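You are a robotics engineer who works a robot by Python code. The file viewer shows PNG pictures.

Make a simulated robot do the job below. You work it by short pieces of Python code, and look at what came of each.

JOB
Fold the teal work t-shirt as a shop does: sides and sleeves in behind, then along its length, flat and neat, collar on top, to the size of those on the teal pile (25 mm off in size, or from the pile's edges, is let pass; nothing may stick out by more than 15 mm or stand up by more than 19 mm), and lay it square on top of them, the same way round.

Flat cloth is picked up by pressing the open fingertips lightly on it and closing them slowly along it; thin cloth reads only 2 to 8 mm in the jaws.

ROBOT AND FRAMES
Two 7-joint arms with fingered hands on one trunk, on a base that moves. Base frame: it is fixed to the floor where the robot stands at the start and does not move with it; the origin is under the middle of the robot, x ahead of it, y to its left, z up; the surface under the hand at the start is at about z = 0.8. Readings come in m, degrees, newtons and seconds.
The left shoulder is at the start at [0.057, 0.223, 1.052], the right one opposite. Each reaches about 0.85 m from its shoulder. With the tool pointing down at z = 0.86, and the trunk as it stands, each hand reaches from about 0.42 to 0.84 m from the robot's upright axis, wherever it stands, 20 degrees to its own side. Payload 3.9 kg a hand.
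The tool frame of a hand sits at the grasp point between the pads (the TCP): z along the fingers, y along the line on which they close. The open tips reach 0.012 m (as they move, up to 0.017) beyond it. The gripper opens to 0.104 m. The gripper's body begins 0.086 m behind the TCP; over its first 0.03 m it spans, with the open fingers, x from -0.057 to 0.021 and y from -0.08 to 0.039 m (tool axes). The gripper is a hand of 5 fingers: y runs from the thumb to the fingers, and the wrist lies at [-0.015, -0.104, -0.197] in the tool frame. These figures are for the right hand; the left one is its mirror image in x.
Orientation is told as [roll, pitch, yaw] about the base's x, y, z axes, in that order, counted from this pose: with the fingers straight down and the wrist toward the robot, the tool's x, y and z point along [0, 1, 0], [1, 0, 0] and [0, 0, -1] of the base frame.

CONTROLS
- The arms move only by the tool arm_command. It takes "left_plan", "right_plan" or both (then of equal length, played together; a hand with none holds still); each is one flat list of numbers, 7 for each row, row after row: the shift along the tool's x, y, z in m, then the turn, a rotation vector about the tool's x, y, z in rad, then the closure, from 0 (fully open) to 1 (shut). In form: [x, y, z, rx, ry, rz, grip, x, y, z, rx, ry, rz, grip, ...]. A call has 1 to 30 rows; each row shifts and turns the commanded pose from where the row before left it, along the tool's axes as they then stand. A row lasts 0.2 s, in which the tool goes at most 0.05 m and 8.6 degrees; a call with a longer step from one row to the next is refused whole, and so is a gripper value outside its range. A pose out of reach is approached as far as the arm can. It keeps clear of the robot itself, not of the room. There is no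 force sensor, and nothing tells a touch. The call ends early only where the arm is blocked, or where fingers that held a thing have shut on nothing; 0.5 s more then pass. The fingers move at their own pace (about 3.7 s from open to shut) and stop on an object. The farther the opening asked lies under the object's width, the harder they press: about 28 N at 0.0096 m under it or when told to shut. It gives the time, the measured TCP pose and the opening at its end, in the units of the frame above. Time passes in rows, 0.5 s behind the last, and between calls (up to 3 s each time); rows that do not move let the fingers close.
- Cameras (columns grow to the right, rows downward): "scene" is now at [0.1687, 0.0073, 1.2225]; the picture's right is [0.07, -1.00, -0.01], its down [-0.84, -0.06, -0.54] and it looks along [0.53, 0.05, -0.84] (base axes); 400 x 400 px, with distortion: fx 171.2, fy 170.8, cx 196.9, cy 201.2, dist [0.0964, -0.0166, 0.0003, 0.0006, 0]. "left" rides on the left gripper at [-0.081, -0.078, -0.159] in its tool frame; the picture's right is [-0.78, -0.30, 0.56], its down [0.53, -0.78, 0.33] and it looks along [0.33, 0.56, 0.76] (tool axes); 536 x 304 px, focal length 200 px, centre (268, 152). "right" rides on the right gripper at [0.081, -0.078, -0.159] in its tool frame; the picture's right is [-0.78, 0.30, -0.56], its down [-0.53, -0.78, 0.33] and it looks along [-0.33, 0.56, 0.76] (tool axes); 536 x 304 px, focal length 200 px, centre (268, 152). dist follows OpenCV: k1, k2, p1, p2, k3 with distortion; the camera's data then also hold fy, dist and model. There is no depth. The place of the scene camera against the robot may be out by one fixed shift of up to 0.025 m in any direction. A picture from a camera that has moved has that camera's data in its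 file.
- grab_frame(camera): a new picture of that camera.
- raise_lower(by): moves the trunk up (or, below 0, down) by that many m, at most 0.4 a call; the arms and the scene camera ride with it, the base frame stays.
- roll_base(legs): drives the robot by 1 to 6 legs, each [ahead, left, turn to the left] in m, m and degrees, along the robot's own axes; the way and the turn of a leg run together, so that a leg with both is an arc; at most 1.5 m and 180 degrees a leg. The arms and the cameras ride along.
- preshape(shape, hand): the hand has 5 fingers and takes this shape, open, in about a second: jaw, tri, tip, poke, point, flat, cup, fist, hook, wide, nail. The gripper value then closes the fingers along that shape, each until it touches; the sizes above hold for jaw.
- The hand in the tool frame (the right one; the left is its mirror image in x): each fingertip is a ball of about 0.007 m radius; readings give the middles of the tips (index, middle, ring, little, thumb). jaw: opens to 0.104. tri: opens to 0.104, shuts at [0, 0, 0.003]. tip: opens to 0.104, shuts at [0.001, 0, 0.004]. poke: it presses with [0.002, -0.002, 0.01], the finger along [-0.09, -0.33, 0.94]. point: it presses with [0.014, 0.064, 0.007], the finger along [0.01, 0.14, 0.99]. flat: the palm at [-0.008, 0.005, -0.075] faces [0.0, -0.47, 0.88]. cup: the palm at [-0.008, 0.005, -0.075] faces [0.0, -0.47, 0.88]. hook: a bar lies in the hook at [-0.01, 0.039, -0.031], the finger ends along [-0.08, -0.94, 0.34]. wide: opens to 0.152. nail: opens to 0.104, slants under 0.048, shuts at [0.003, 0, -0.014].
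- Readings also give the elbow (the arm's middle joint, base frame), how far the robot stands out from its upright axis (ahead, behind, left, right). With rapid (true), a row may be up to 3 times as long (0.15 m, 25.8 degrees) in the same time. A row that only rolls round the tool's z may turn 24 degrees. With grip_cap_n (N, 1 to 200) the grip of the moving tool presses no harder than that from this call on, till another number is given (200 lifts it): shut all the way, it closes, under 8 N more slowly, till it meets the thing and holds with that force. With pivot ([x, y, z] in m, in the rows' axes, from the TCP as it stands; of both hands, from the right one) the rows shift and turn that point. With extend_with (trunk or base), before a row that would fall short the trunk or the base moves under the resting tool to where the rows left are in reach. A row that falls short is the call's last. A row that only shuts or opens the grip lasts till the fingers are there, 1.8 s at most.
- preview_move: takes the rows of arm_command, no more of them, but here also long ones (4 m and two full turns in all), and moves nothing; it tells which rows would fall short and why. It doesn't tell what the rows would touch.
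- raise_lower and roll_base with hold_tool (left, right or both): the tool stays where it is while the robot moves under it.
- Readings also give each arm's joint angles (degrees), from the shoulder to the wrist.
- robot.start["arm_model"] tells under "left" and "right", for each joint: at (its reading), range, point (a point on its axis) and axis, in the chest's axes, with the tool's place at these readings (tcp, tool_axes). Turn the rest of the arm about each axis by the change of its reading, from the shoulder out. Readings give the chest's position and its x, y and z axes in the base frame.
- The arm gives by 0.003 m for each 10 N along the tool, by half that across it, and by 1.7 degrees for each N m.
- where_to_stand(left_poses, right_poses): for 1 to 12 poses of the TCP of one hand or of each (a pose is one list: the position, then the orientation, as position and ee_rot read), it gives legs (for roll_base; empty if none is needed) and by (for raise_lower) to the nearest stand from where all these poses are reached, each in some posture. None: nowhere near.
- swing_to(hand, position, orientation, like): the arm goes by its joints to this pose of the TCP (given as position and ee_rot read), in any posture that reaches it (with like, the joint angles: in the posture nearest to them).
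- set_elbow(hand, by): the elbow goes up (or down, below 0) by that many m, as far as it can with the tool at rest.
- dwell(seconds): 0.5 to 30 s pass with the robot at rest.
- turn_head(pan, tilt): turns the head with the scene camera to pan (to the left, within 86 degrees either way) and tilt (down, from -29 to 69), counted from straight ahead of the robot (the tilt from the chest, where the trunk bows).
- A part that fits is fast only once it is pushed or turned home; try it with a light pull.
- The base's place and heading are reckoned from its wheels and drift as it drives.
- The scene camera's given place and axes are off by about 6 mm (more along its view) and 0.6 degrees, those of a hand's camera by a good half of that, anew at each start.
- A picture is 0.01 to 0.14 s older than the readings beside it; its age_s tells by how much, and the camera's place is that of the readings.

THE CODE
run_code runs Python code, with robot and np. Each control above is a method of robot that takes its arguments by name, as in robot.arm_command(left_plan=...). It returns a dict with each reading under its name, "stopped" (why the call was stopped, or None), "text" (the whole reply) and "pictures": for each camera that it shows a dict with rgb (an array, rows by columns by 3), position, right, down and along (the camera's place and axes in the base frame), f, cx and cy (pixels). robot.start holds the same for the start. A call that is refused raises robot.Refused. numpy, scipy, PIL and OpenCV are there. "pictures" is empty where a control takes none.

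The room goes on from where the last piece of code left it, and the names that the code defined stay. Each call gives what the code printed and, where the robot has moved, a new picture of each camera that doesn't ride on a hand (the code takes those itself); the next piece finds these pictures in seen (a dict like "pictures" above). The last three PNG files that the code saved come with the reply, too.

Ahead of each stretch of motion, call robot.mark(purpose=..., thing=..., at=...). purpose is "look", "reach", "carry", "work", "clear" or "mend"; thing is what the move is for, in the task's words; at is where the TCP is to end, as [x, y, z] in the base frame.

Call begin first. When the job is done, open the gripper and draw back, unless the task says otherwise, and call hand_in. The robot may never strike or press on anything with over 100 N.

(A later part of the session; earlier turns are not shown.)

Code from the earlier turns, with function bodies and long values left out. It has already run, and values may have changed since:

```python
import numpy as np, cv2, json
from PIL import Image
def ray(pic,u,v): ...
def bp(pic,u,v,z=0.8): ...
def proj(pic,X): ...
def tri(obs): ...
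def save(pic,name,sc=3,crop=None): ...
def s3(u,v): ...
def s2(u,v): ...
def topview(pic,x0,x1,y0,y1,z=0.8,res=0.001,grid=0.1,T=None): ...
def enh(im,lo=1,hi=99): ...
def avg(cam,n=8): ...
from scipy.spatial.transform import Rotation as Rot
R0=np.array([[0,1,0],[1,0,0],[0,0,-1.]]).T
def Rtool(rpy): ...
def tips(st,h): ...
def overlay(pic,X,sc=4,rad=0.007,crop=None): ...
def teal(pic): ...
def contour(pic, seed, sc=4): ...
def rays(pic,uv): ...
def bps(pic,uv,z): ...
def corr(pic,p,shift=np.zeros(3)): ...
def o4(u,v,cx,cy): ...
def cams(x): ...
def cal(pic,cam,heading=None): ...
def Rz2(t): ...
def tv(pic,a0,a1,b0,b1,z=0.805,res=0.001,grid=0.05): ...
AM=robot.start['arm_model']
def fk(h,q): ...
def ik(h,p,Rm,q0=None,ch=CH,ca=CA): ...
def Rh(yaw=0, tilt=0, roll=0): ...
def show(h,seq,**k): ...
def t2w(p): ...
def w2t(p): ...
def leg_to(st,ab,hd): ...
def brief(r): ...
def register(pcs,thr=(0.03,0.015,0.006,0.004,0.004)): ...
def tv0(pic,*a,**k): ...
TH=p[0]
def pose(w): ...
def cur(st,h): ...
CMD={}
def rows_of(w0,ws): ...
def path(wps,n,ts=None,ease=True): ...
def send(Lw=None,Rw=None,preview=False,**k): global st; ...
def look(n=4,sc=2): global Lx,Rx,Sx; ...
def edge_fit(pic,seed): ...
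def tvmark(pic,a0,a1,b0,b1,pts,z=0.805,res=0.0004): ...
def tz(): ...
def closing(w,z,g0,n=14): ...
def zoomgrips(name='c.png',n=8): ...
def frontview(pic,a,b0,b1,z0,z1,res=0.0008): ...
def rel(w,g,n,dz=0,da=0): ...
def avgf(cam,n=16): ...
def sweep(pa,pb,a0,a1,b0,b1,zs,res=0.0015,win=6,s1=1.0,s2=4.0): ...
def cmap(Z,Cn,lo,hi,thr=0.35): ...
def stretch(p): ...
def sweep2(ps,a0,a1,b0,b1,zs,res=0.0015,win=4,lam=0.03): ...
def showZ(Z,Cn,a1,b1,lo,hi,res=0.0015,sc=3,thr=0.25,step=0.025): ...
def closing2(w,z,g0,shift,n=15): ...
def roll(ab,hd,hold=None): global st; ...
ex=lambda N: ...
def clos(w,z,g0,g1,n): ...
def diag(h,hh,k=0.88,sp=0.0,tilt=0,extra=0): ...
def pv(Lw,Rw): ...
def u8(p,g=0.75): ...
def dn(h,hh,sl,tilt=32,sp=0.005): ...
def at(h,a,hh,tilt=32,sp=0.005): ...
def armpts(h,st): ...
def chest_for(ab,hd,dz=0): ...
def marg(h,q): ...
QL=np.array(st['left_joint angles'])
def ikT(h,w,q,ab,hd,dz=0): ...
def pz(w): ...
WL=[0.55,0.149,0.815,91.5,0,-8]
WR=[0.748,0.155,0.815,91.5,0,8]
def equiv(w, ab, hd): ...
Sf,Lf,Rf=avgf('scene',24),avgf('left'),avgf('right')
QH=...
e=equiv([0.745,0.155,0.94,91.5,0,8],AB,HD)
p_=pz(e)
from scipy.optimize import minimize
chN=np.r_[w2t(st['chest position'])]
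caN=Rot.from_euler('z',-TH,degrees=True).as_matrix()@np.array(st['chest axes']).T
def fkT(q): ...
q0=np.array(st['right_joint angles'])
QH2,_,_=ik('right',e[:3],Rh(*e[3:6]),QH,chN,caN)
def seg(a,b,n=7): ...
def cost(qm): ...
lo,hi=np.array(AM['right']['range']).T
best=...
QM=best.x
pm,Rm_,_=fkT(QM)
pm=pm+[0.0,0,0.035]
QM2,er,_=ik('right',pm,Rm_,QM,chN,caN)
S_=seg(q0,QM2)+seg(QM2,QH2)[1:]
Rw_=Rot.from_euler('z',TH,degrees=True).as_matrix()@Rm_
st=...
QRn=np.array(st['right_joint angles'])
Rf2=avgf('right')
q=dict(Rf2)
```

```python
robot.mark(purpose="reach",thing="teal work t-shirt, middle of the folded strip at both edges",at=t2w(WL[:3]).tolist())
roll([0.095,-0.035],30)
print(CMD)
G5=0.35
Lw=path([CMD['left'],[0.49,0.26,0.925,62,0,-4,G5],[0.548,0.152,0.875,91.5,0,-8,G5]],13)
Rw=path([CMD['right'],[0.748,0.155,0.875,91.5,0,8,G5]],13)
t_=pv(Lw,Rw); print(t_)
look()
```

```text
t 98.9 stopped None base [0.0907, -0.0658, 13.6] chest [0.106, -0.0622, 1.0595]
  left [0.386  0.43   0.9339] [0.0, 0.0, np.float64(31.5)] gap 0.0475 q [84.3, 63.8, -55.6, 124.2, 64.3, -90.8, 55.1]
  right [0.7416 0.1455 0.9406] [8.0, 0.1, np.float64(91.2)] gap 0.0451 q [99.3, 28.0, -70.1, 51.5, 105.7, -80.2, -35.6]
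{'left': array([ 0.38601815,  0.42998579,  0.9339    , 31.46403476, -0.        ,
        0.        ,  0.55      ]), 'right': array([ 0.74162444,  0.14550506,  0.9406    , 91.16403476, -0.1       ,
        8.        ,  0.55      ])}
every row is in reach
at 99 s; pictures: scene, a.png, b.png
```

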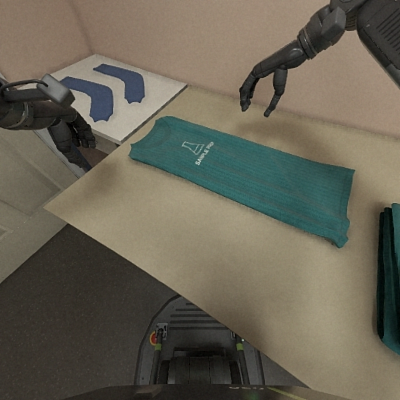

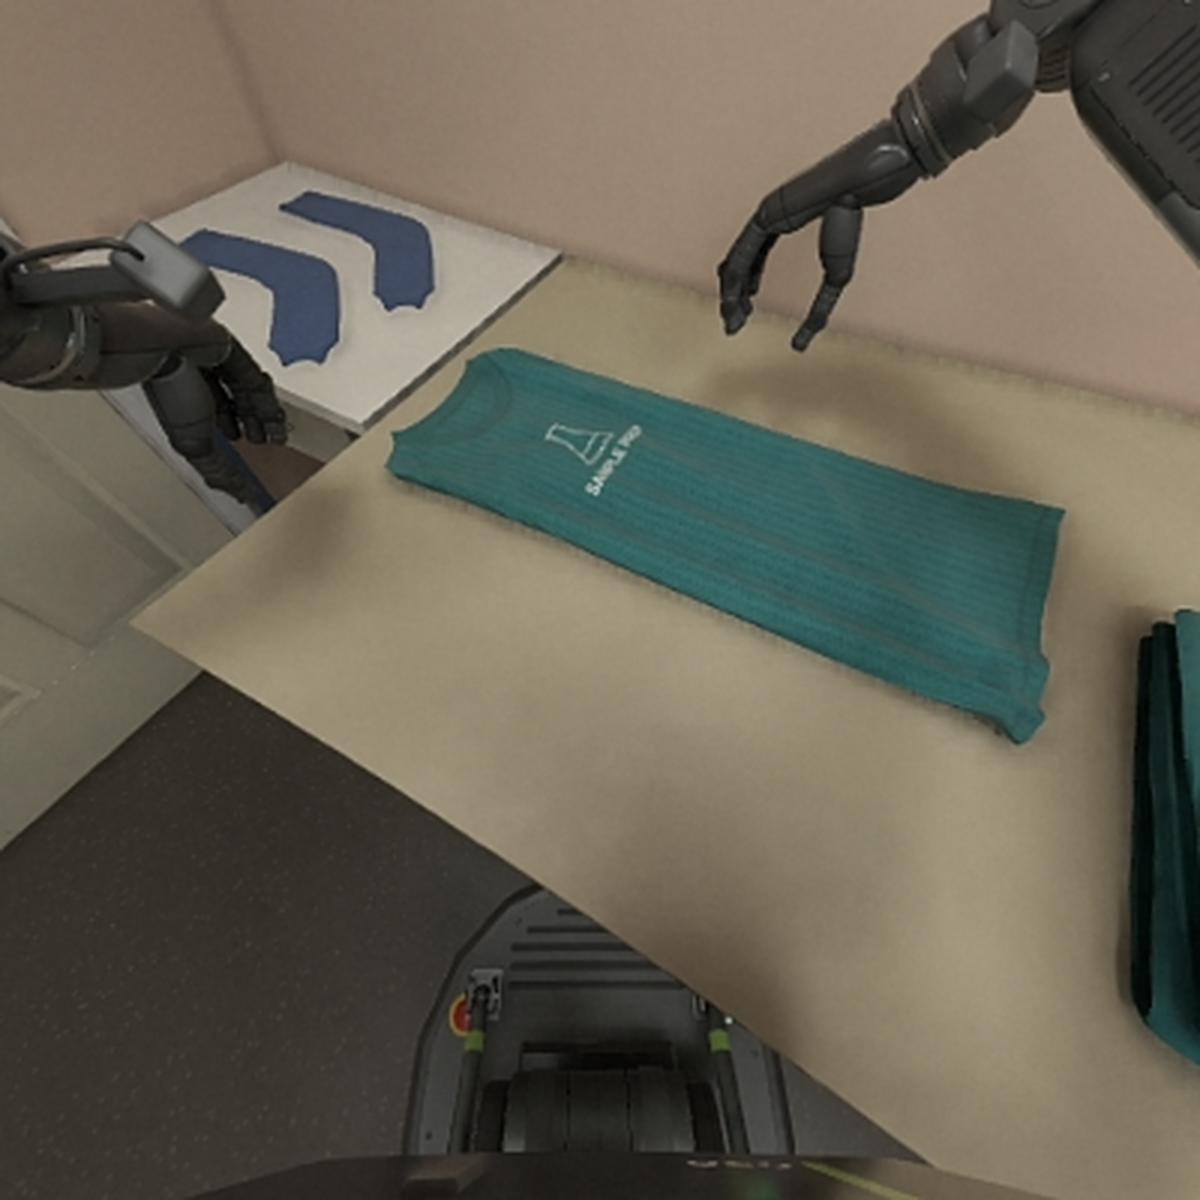

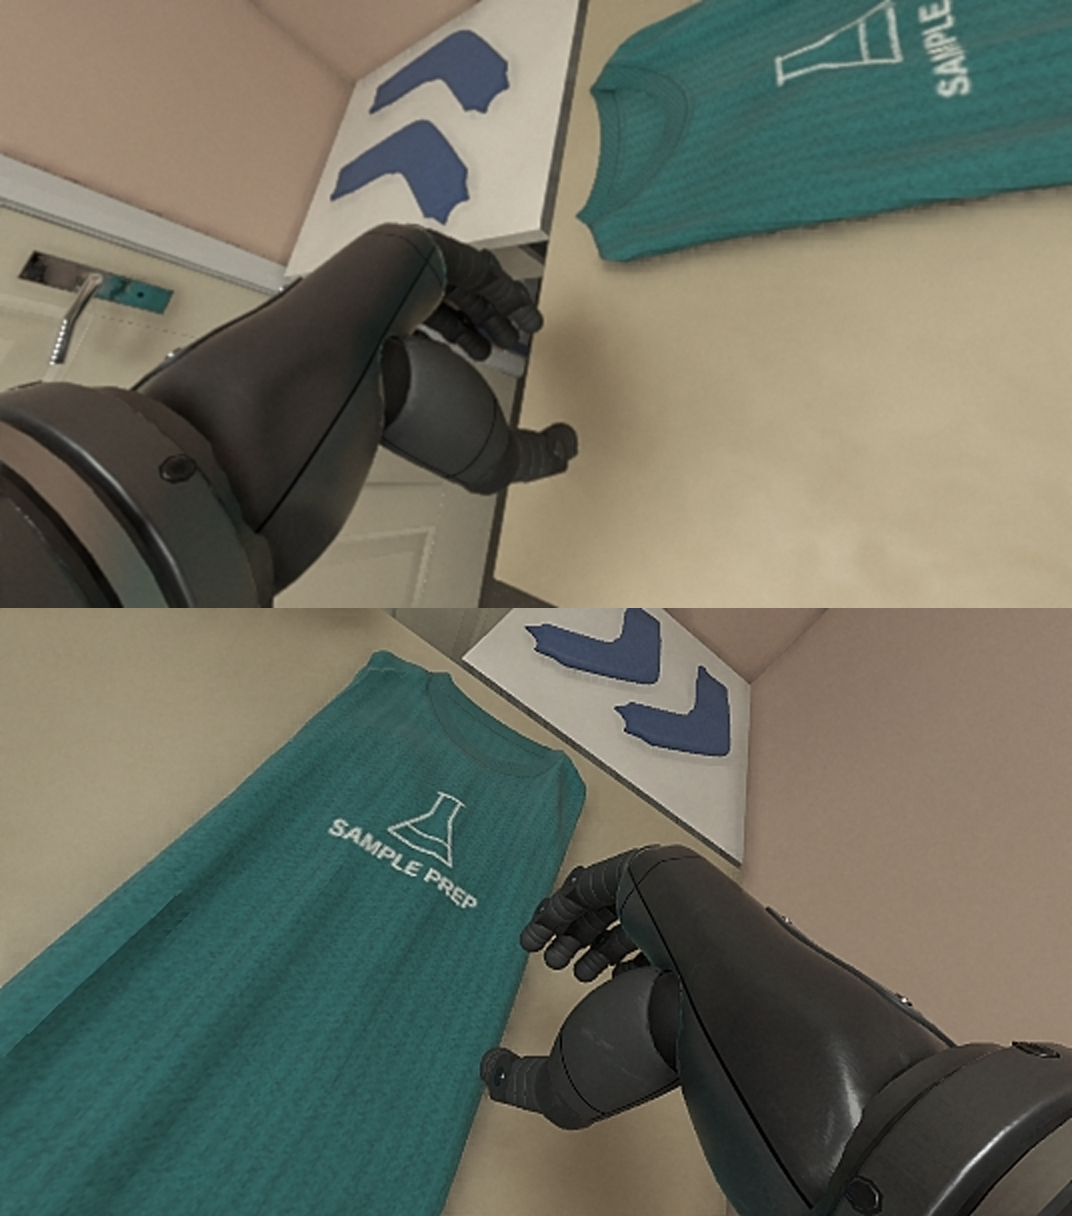

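```python
Sg,Rg,Lg=avgf('scene',16),avgf('right',12),avgf('left',12)
def U(p): q=dict(p); q['rgb']=u8(p['rgb']); return q
Image.fromarray(np.vstack([tv(U(Sg),0.45,0.85,-0.3,0.6,res=0.0007,z=0.812),tv(U(Rg),0.45,0.85,-0.3,0.6,res=0.0007,z=0.812)])).save('a.png')
Image.fromarray(np.vstack([tv(U(Sf),0.2,0.6,-0.3,0.6,res=0.0008,z=0.80),tv(U(Sg),0.2,0.6,-0.3,0.6,res=0.0008,z=0.80)])).save('b.png')
```

```text
at 99 s; pictures: a.png, b.png
```

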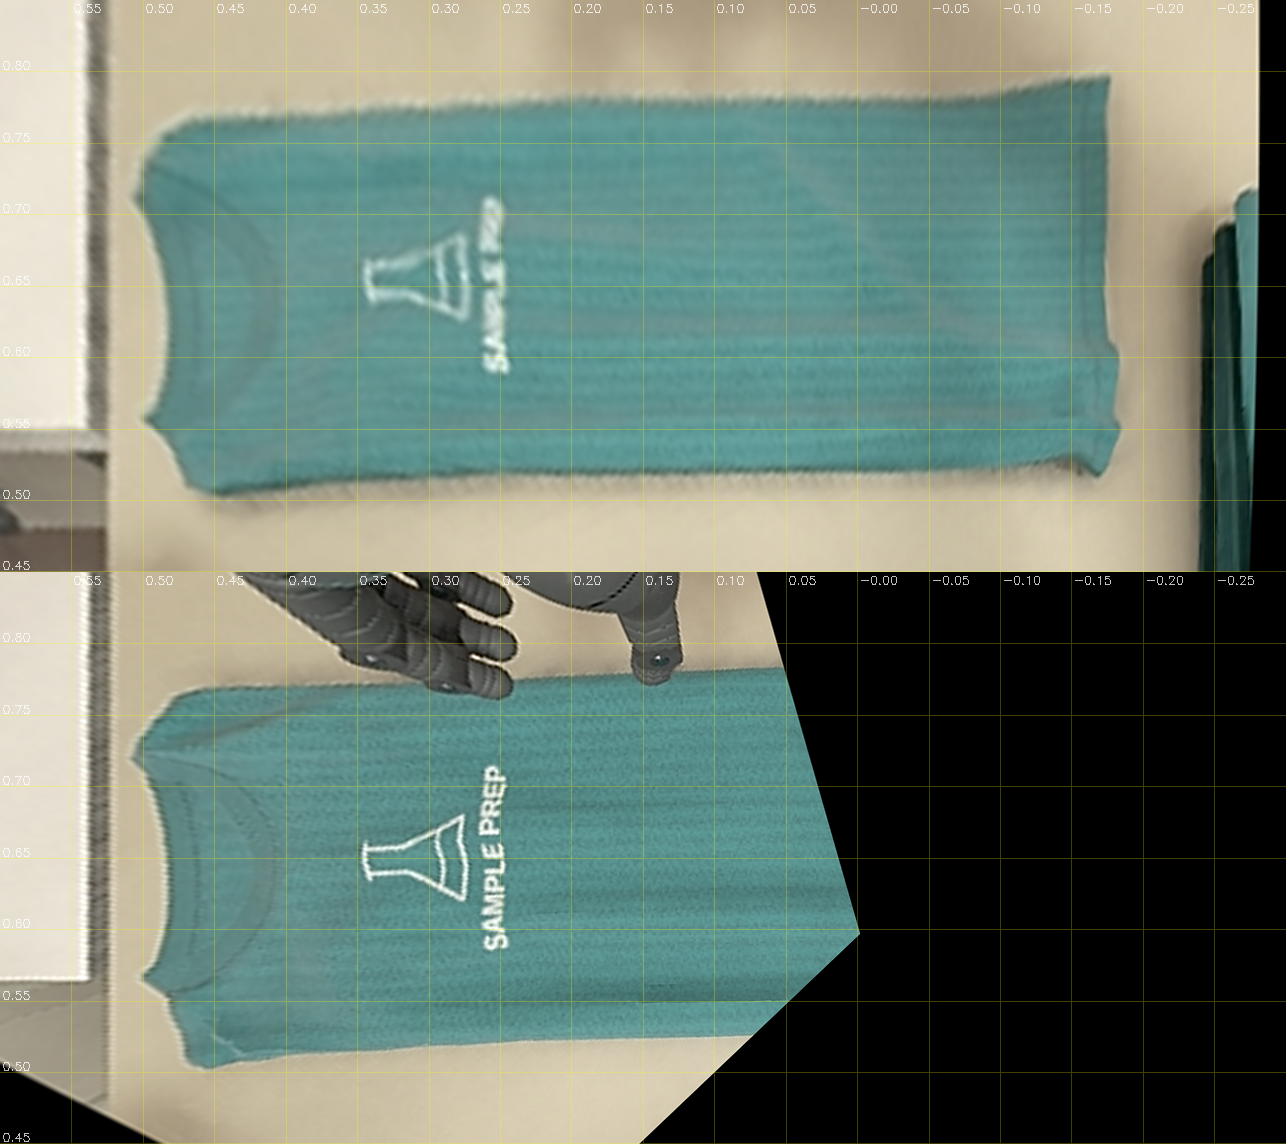

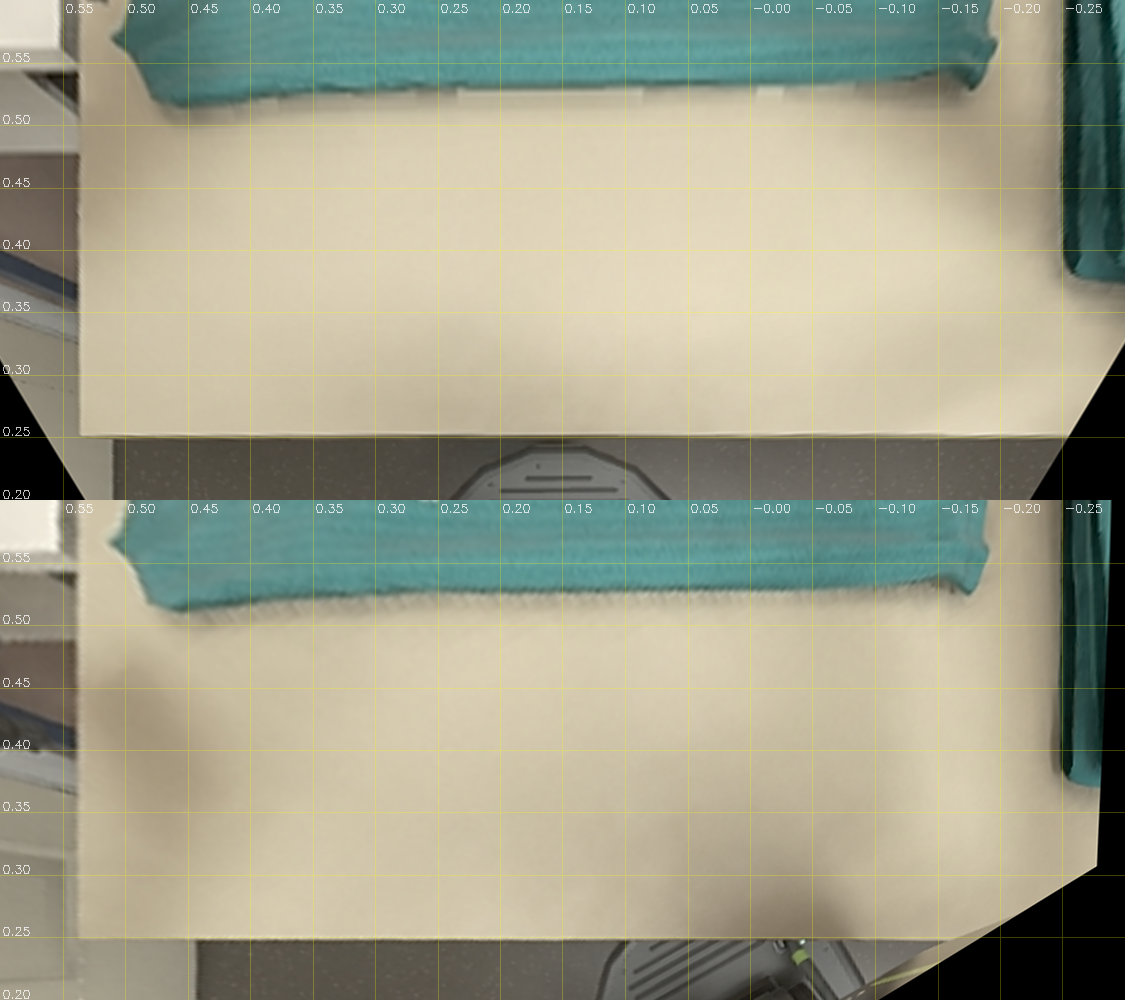

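```python
ML=[0.552,0.1525]; MR=[0.745,0.1575]; YM=91.5; G5=0.35
Lw=path([CMD['left'],[0.49,0.26,0.92,62,0,-4,G5],[ML[0]-0.005,ML[1]+0.004,0.875,88,0,-8,G5],[*ML,0.85,YM,0.5,-8,G5]],15,ts=[0,0.5,0.86,1])
Rw=path([CMD['right'],[*MR,0.85,YM,0.5,8,G5]],15)
t_=pv(Lw,Rw); print(t_)
if 'every row' in t_:
    r=send(Lw,Rw); tz(); look()
```

```text
every row is in reach
t 103.0 stopped None base [0.0906, -0.066, 13.6] chest [0.1073, -0.0653, 1.0599]
  left [0.5528 0.1509 0.8501] [-7.9, -0.5, np.float64(91.7)] gap 0.0672 q [106.3, -6.1, -99.2, 85.0, 73.6, -110.7, 152.1]
  right [0.7457 0.1566 0.85  ] [8.1, -0.7, np.float64(91.7)] gap 0.0695 q [90.5, 26.6, -70.4, 50.2, 104.1, -72.7, -41.0]
left [[0.5577, 0.1913, 0.847], [0.5412, 0.1906, 0.8464], [0.5242, 0.1907, 0.8469], [0.5085, 0.1919, 0.8566], [0.5543, 0.1089, 0.8478]]
right [[0.7379, 0.1966, 0.8472], [0.7554, 0.1978, 0.8455], [0.7729, 0.1984, 0.8459], [0.7878, 0.2007, 0.8578], [0.746, 0.1156, 0.8474]]
at 103 s; pictures: scene, a.png, b.png
```

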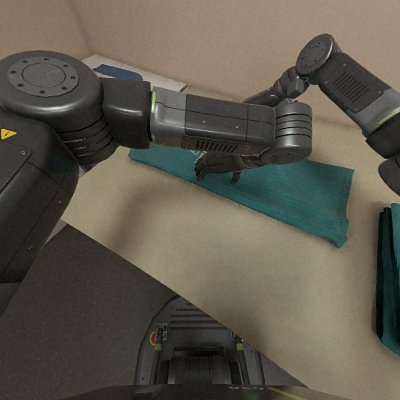

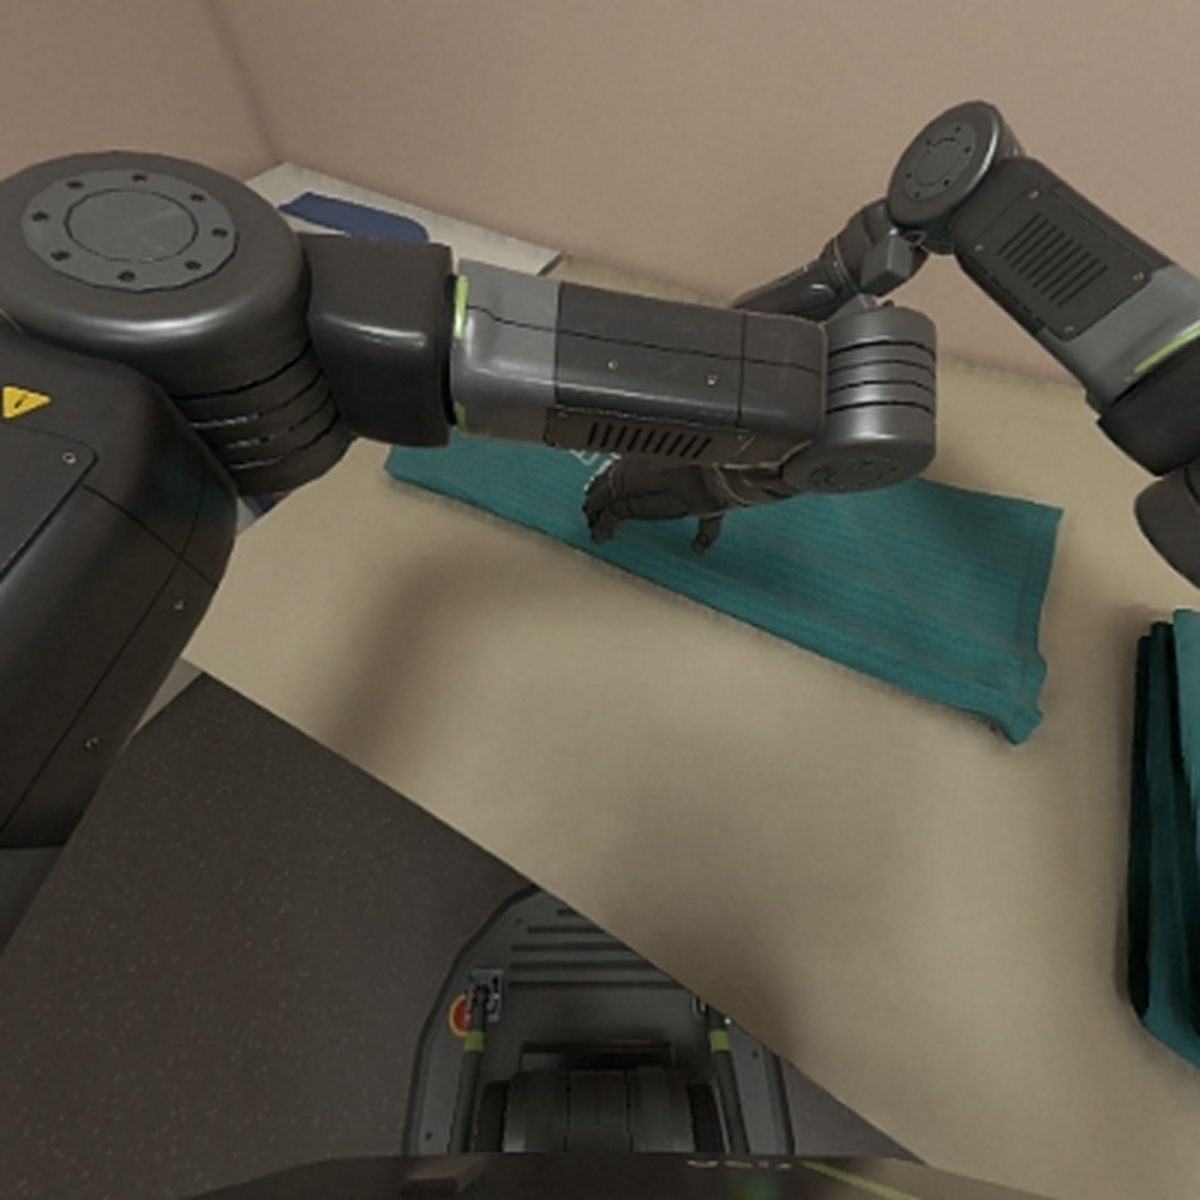

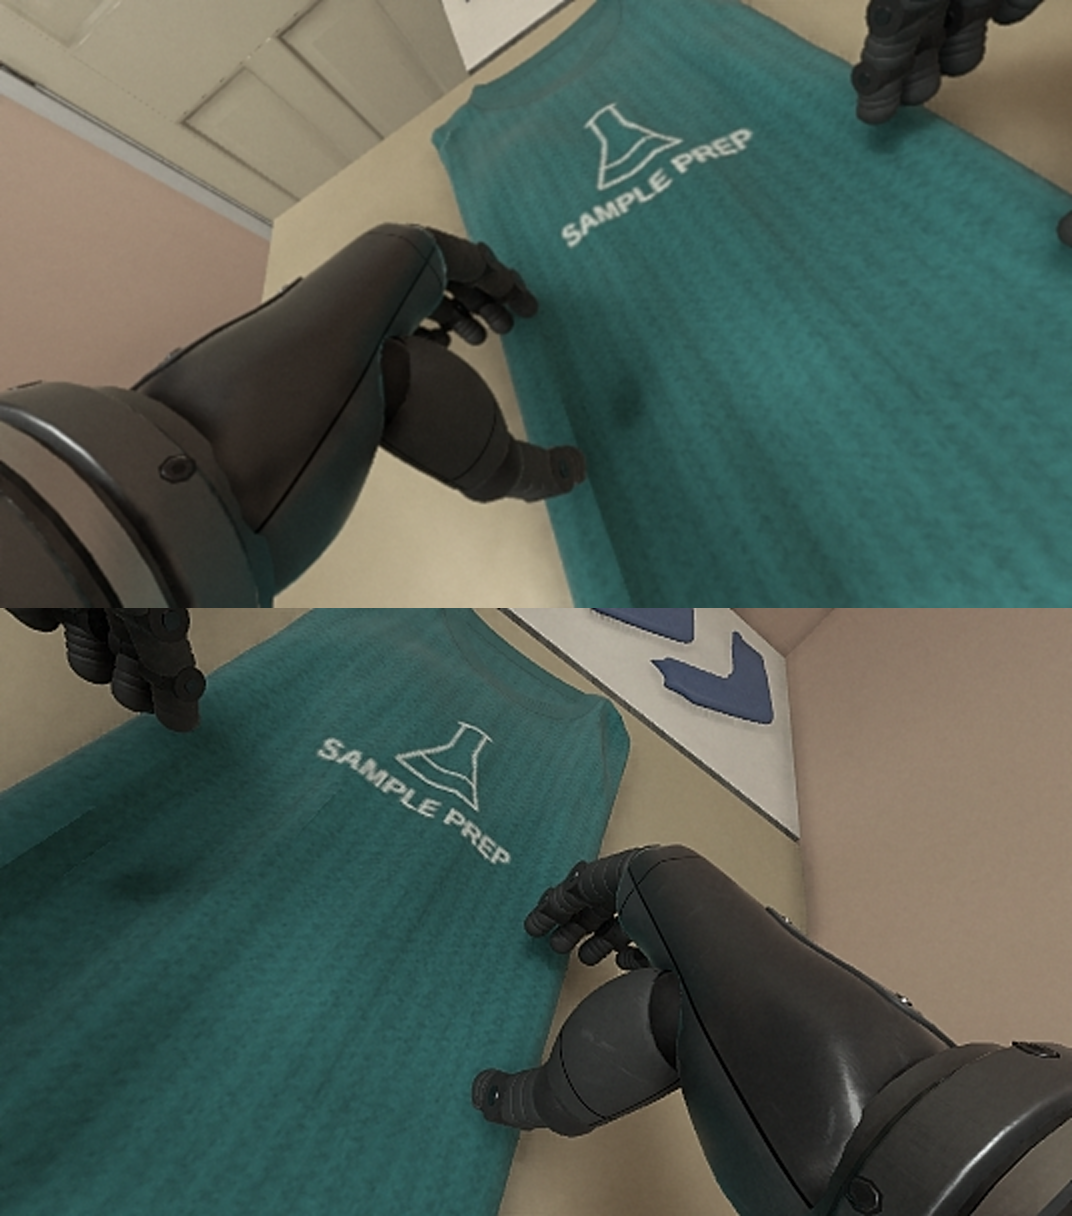

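```python
Rh2,Lh2=avgf('right',16),avgf('left',16)
Z,Cn=sweep2([Lh2,Rh2],0.49,0.81,0.05,0.52,np.arange(0.798,0.85,0.0005),res=0.001,win=3,lam=0.01)
Image.fromarray(showZ(Z,Cn,0.81,0.52,0.8,0.84,res=0.001,sc=3,step=0.015)).save('a.png')
def up(h,z,tl,sp=0.0):
    M=ML if h=='left' else MR; sg=-1 if h=='left' else 1
    return [M[0]+sg*sp,M[1],z,YM,tl,8*sg,1]
for tl in(0,15,30):
    o=[np.vstack([up(h,0.815,0),path([up(h,0.815,0),up(h,1.0,tl,0.008)],8)]) for h in('left','right')]
    print(tl,pv(*o)[:300])
```

```text
0 every row is in reach
15 every row is in reach
30 left hand would fall short: row 7, 8, 9 (row 7: the arm would meet the robot's body; short by 0.015 m and 2.0 degrees; no clear posture reaches the last pose from here; it does with the base -0.071 m ahead and -0.071 to the left; it does with the tool turned by [-14.0, 5.0, -2.0] degrees about the b
at 103 s; pictures: scene, a.png
```

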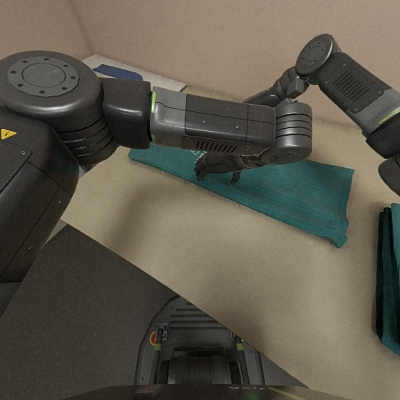

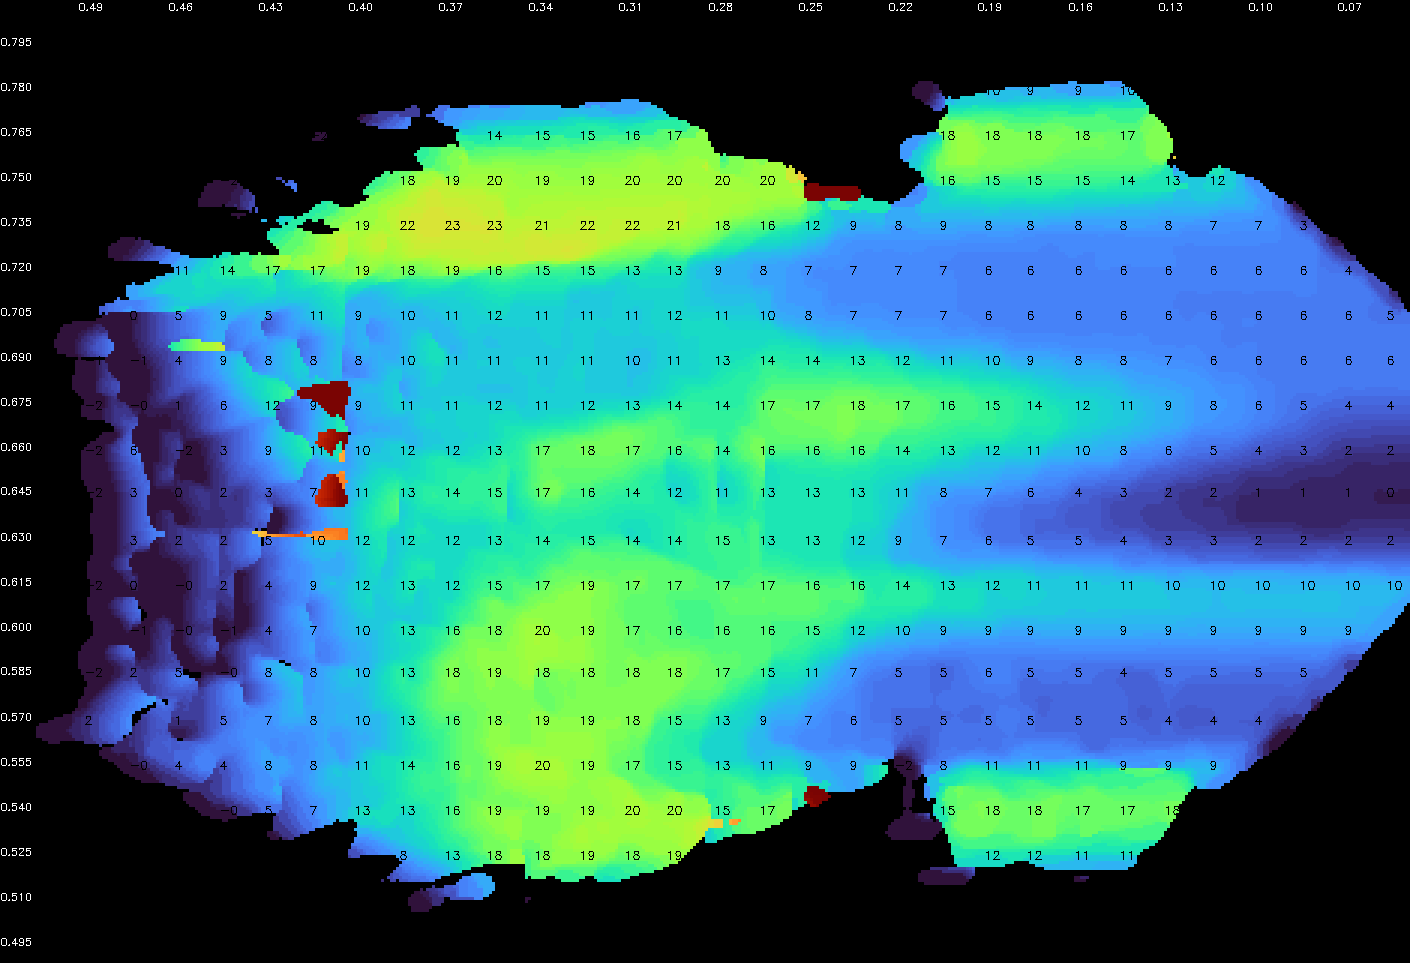

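```python
out=[]
for h,M,sg in(('left',[0.554,0.153],-1),('right',[0.744,0.158],1)):
    out.append(path([CMD[h],[*M,0.828,YM,0.7,7*sg,G5],[*M,0.8145,YM,0.7,7*sg,G5]],6))
t_=pv(*out); print(t_)
if 'every row' in t_:
    r=send(*out); tz(); look()
```

```text
every row is in reach
t 104.6 stopped None base [0.0906, -0.066, 13.6] chest [0.1068, -0.0654, 1.0592]
  left [0.5548 0.1521 0.8159] [-7.1, -0.8, np.float64(91.7)] gap 0.0672 q [100.7, -6.6, -99.2, 83.1, 68.3, -111.0, 151.1]
  right [0.7454 0.1572 0.8163] [7.0, -0.9, np.float64(91.6)] gap 0.0672 q [87.2, 26.8, -70.3, 51.1, 102.8, -69.3, -42.5]
left [[0.5597, 0.1925, 0.8129], [0.5431, 0.1919, 0.8125], [0.5262, 0.192, 0.8133], [0.5106, 0.1931, 0.8232], [0.5564, 0.1102, 0.8133]]
right [[0.7377, 0.1972, 0.8135], [0.7551, 0.1977, 0.8113], [0.7718, 0.1957, 0.813], [0.7881, 0.1972, 0.8234], [0.7468, 0.1172, 0.8127]]
at 105 s; pictures: scene, a.png, b.png
```

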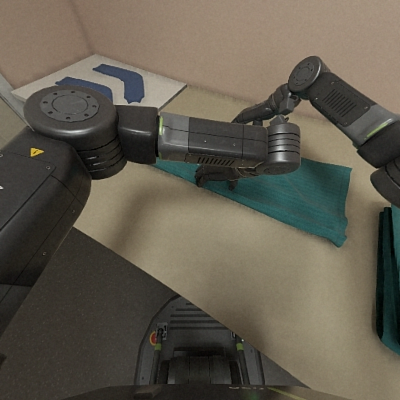

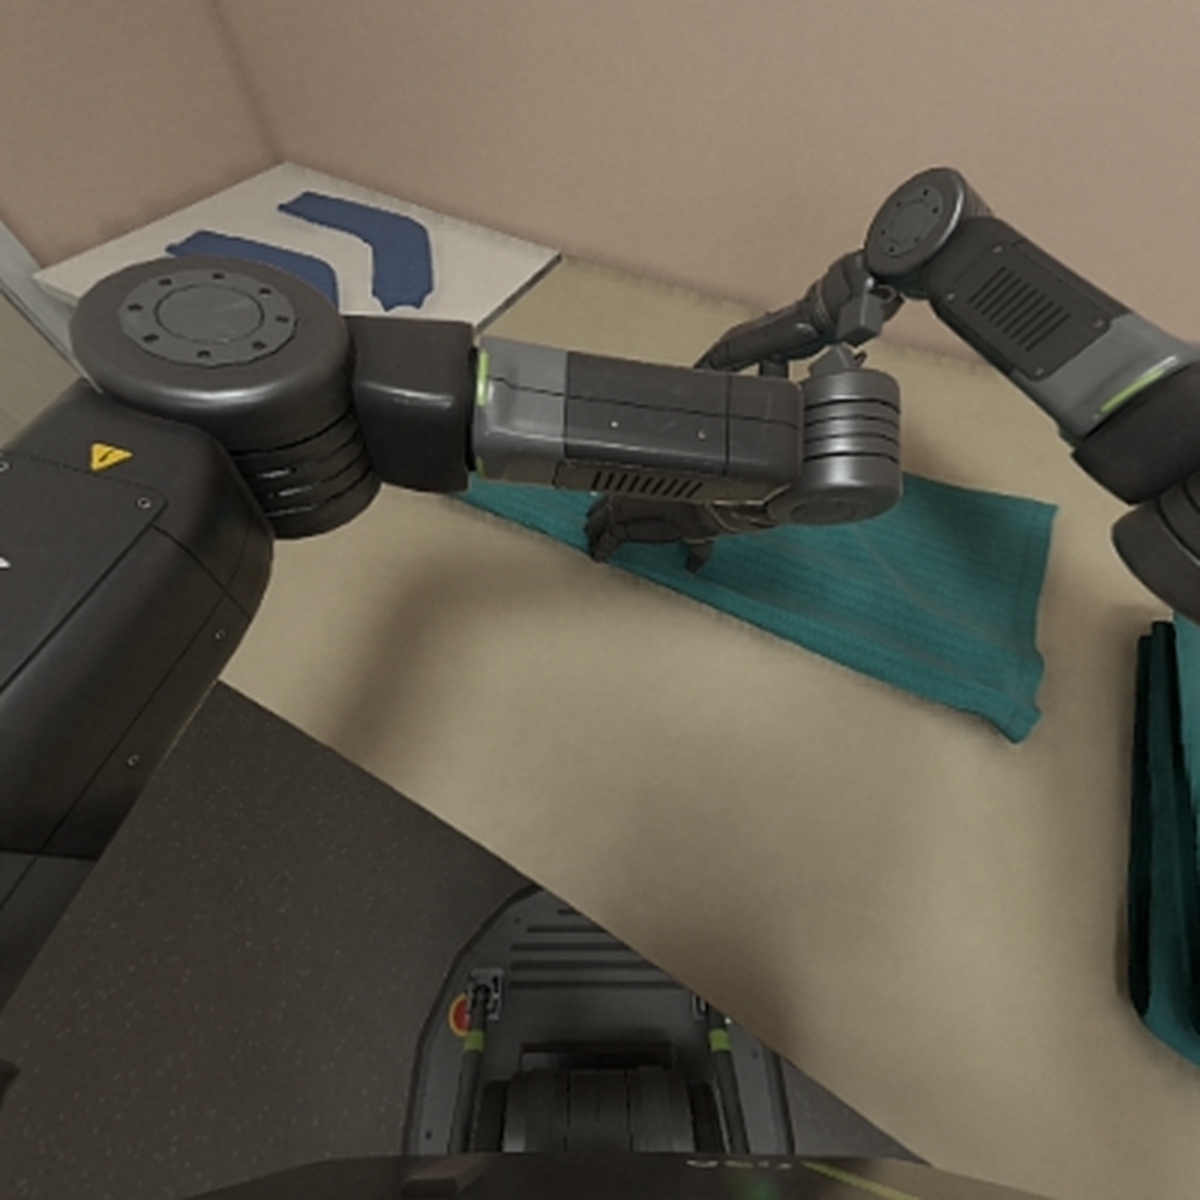

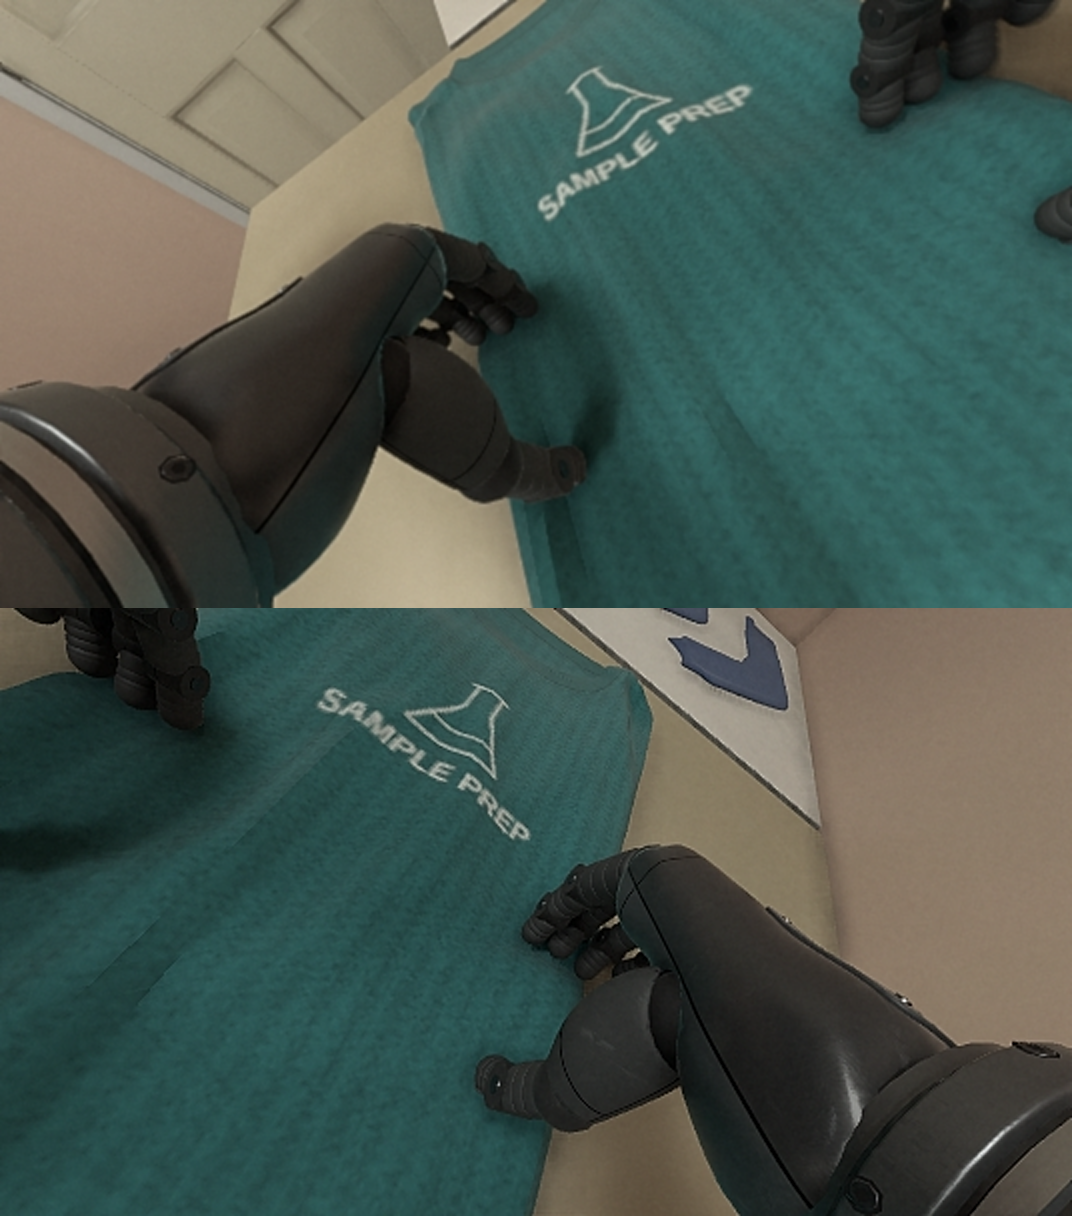

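```python
robot.mark(purpose="work",thing="pinch the teal t-shirt strip across its middle",at=t2w([0.548,0.153,0.815]).tolist())
out=[]
for h,sg in(('left',-1),('right',1)):
    w=CMD[h].copy(); o=[]
    for i in range(10):
        q=w.copy(); q[2]=0.8137; q[0]+=sg*0.006*min(1,(i+1)/4); q[6]=G5+(0.66-G5)*np.clip((i-2)/7,0,1); o.append(q)
    out.append(np.array(o))
t_=pv(*out); print(t_)
if 'every row' in t_:
    r=send(*out); tz(); look()
```

```text
every row is in reach
t 110.2 stopped None base [0.0906, -0.066, 13.6] chest [0.1068, -0.0649, 1.0591]
  left [0.5485 0.152  0.8156] [-7.1, -0.9, np.float64(91.7)] gap 0.0292 q [100.5, -6.1, -99.1, 84.7, 68.4, -111.7, 152.2]
  right [0.7507 0.1585 0.8152] [7.0, -1.0, np.float64(91.7)] gap 0.0315 q [87.4, 25.7, -69.9, 48.4, 103.0, -69.8, -44.3]
left [[0.5549, 0.1724, 0.8131], [0.5379, 0.1748, 0.8112], [0.5214, 0.1697, 0.8114], [0.5029, 0.1689, 0.8224], [0.5494, 0.1337, 0.8121]]
right [[0.7437, 0.18, 0.8136], [0.7597, 0.1844, 0.8121], [0.7765, 0.1801, 0.8123], [0.7946, 0.1827, 0.822], [0.75, 0.1418, 0.8133]]
at 110 s; pictures: scene, a.png, b.png
```

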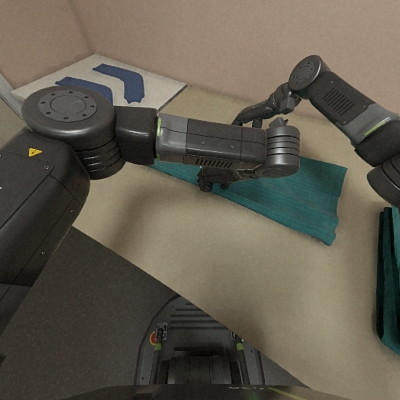

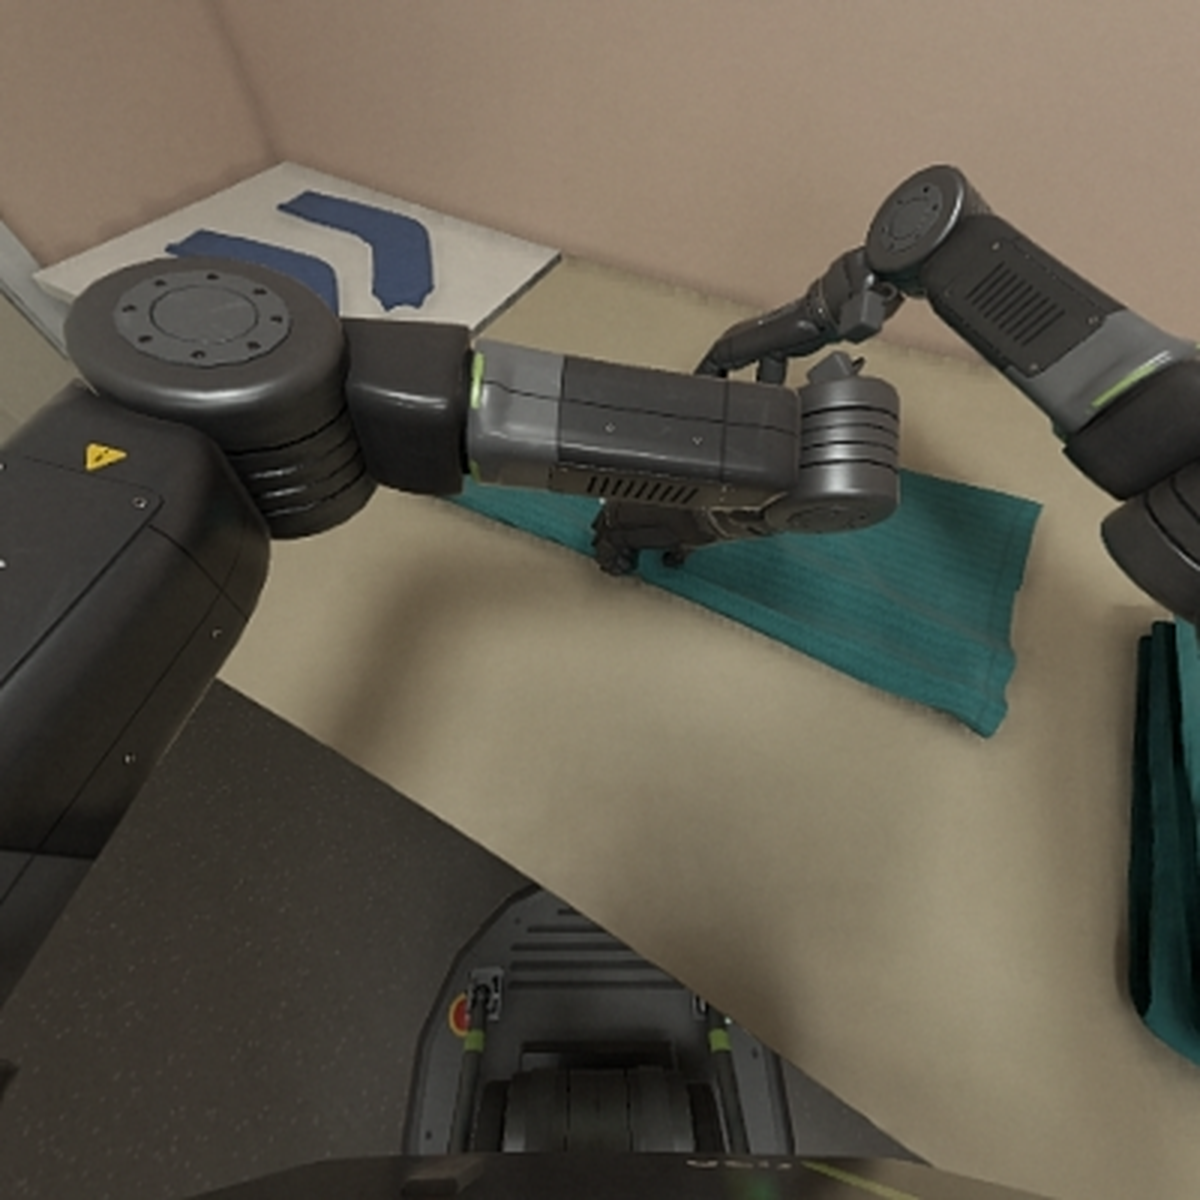

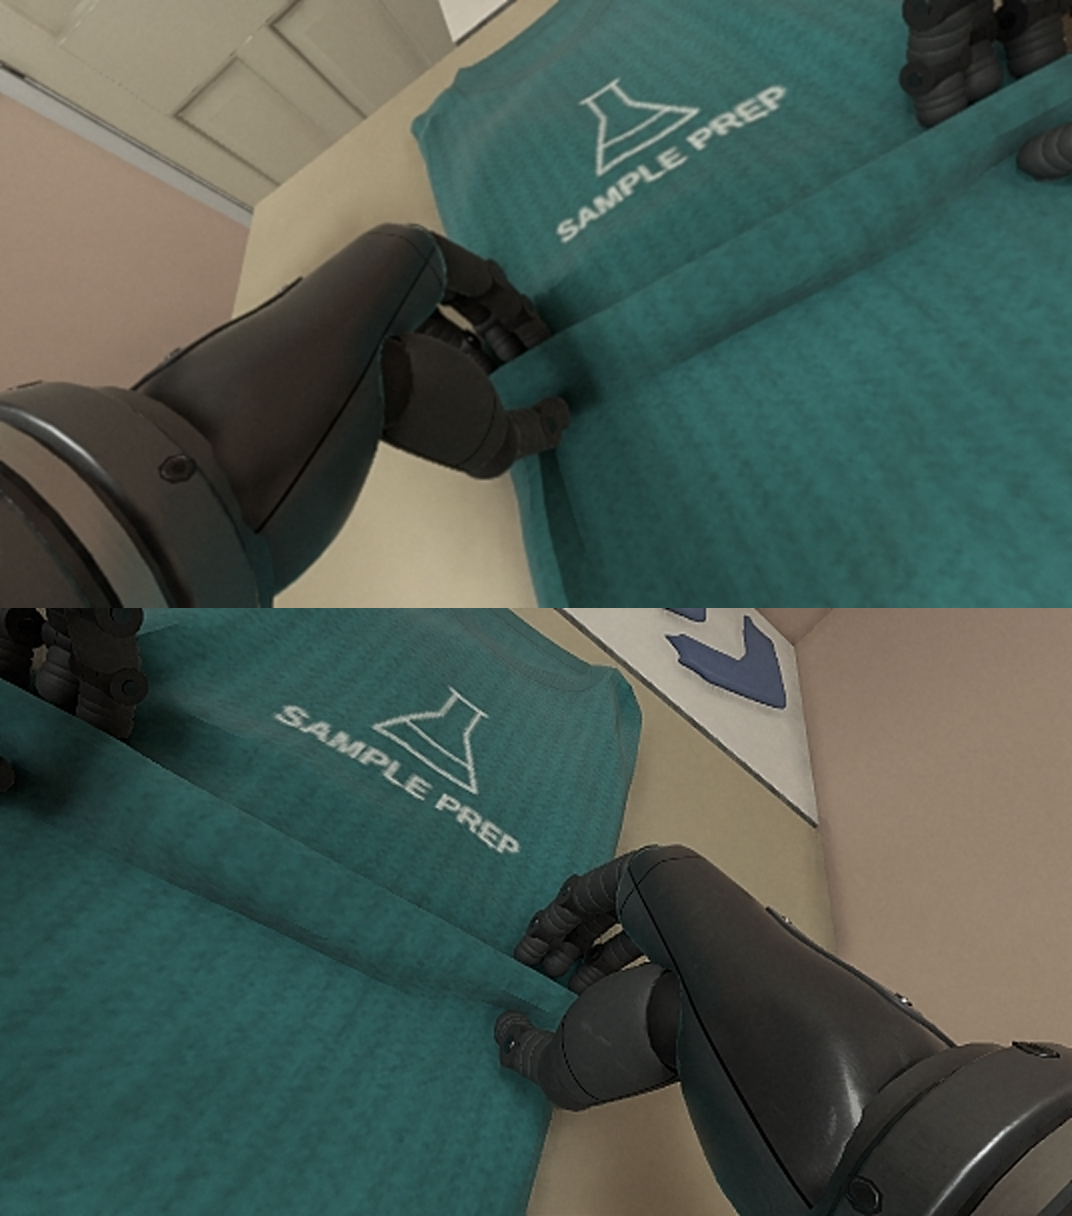

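```python
out=[clos(CMD[h],0.814,0.66,1.0,6) for h in('left','right')]
out=[np.vstack([o,o[-1],o[-1]]) for o in out]
r=send(*out); zoomgrips('c.png',6)
if min(st['left_finger_gap'],st['right_finger_gap'])>0.004:
    robot.mark(purpose="work",thing="fold the teal t-shirt along its length by lifting its middle",at=t2w([0.548,0.153,1.19]).tolist())
    out=[]
    for h,sg in(('left',-1),('right',1)):
        w=CMD[h].copy(); e=w.copy(); e[2]=0.935; e[0]+=sg*0.002; e[4]=0; out.append(path([w,e],10))
    t_=pv(*out); print(t_)
    if 'every row' in t_: r=send(*out)
look()
```

```text
t 112.5 stopped None base [0.0906, -0.066, 13.6] chest [0.1066, -0.0651, 1.0591]
  left [0.5485 0.1525 0.8163] [-7.1, -0.9, np.float64(91.7)] gap 0.0105 q [100.6, -6.0, -99.1, 84.8, 68.4, -111.7, 152.2]
  right [0.7505 0.1586 0.8162] [7.1, -1.0, np.float64(91.7)] gap 0.0092 q [87.5, 25.6, -69.9, 48.2, 103.1, -70.0, -44.3]
every row is in reach
t 115.5 stopped None base [0.0906, -0.066, 13.6] chest [0.1075, -0.0652, 1.0597]
  left [0.5475 0.1515 0.9358] [-6.8, 0.0, np.float64(91.5)] gap 0.0063 q [115.3, -5.0, -93.3, 84.2, 81.0, -115.7, 147.4]
  right [0.7526 0.1569 0.9348] [7.0, -0.4, np.float64(91.7)] gap 0.0044 q [99.5, 24.7, -70.4, 46.1, 105.3, -79.6, -39.1]
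at 116 s; pictures: scene, c.png, a.png, b.png
```

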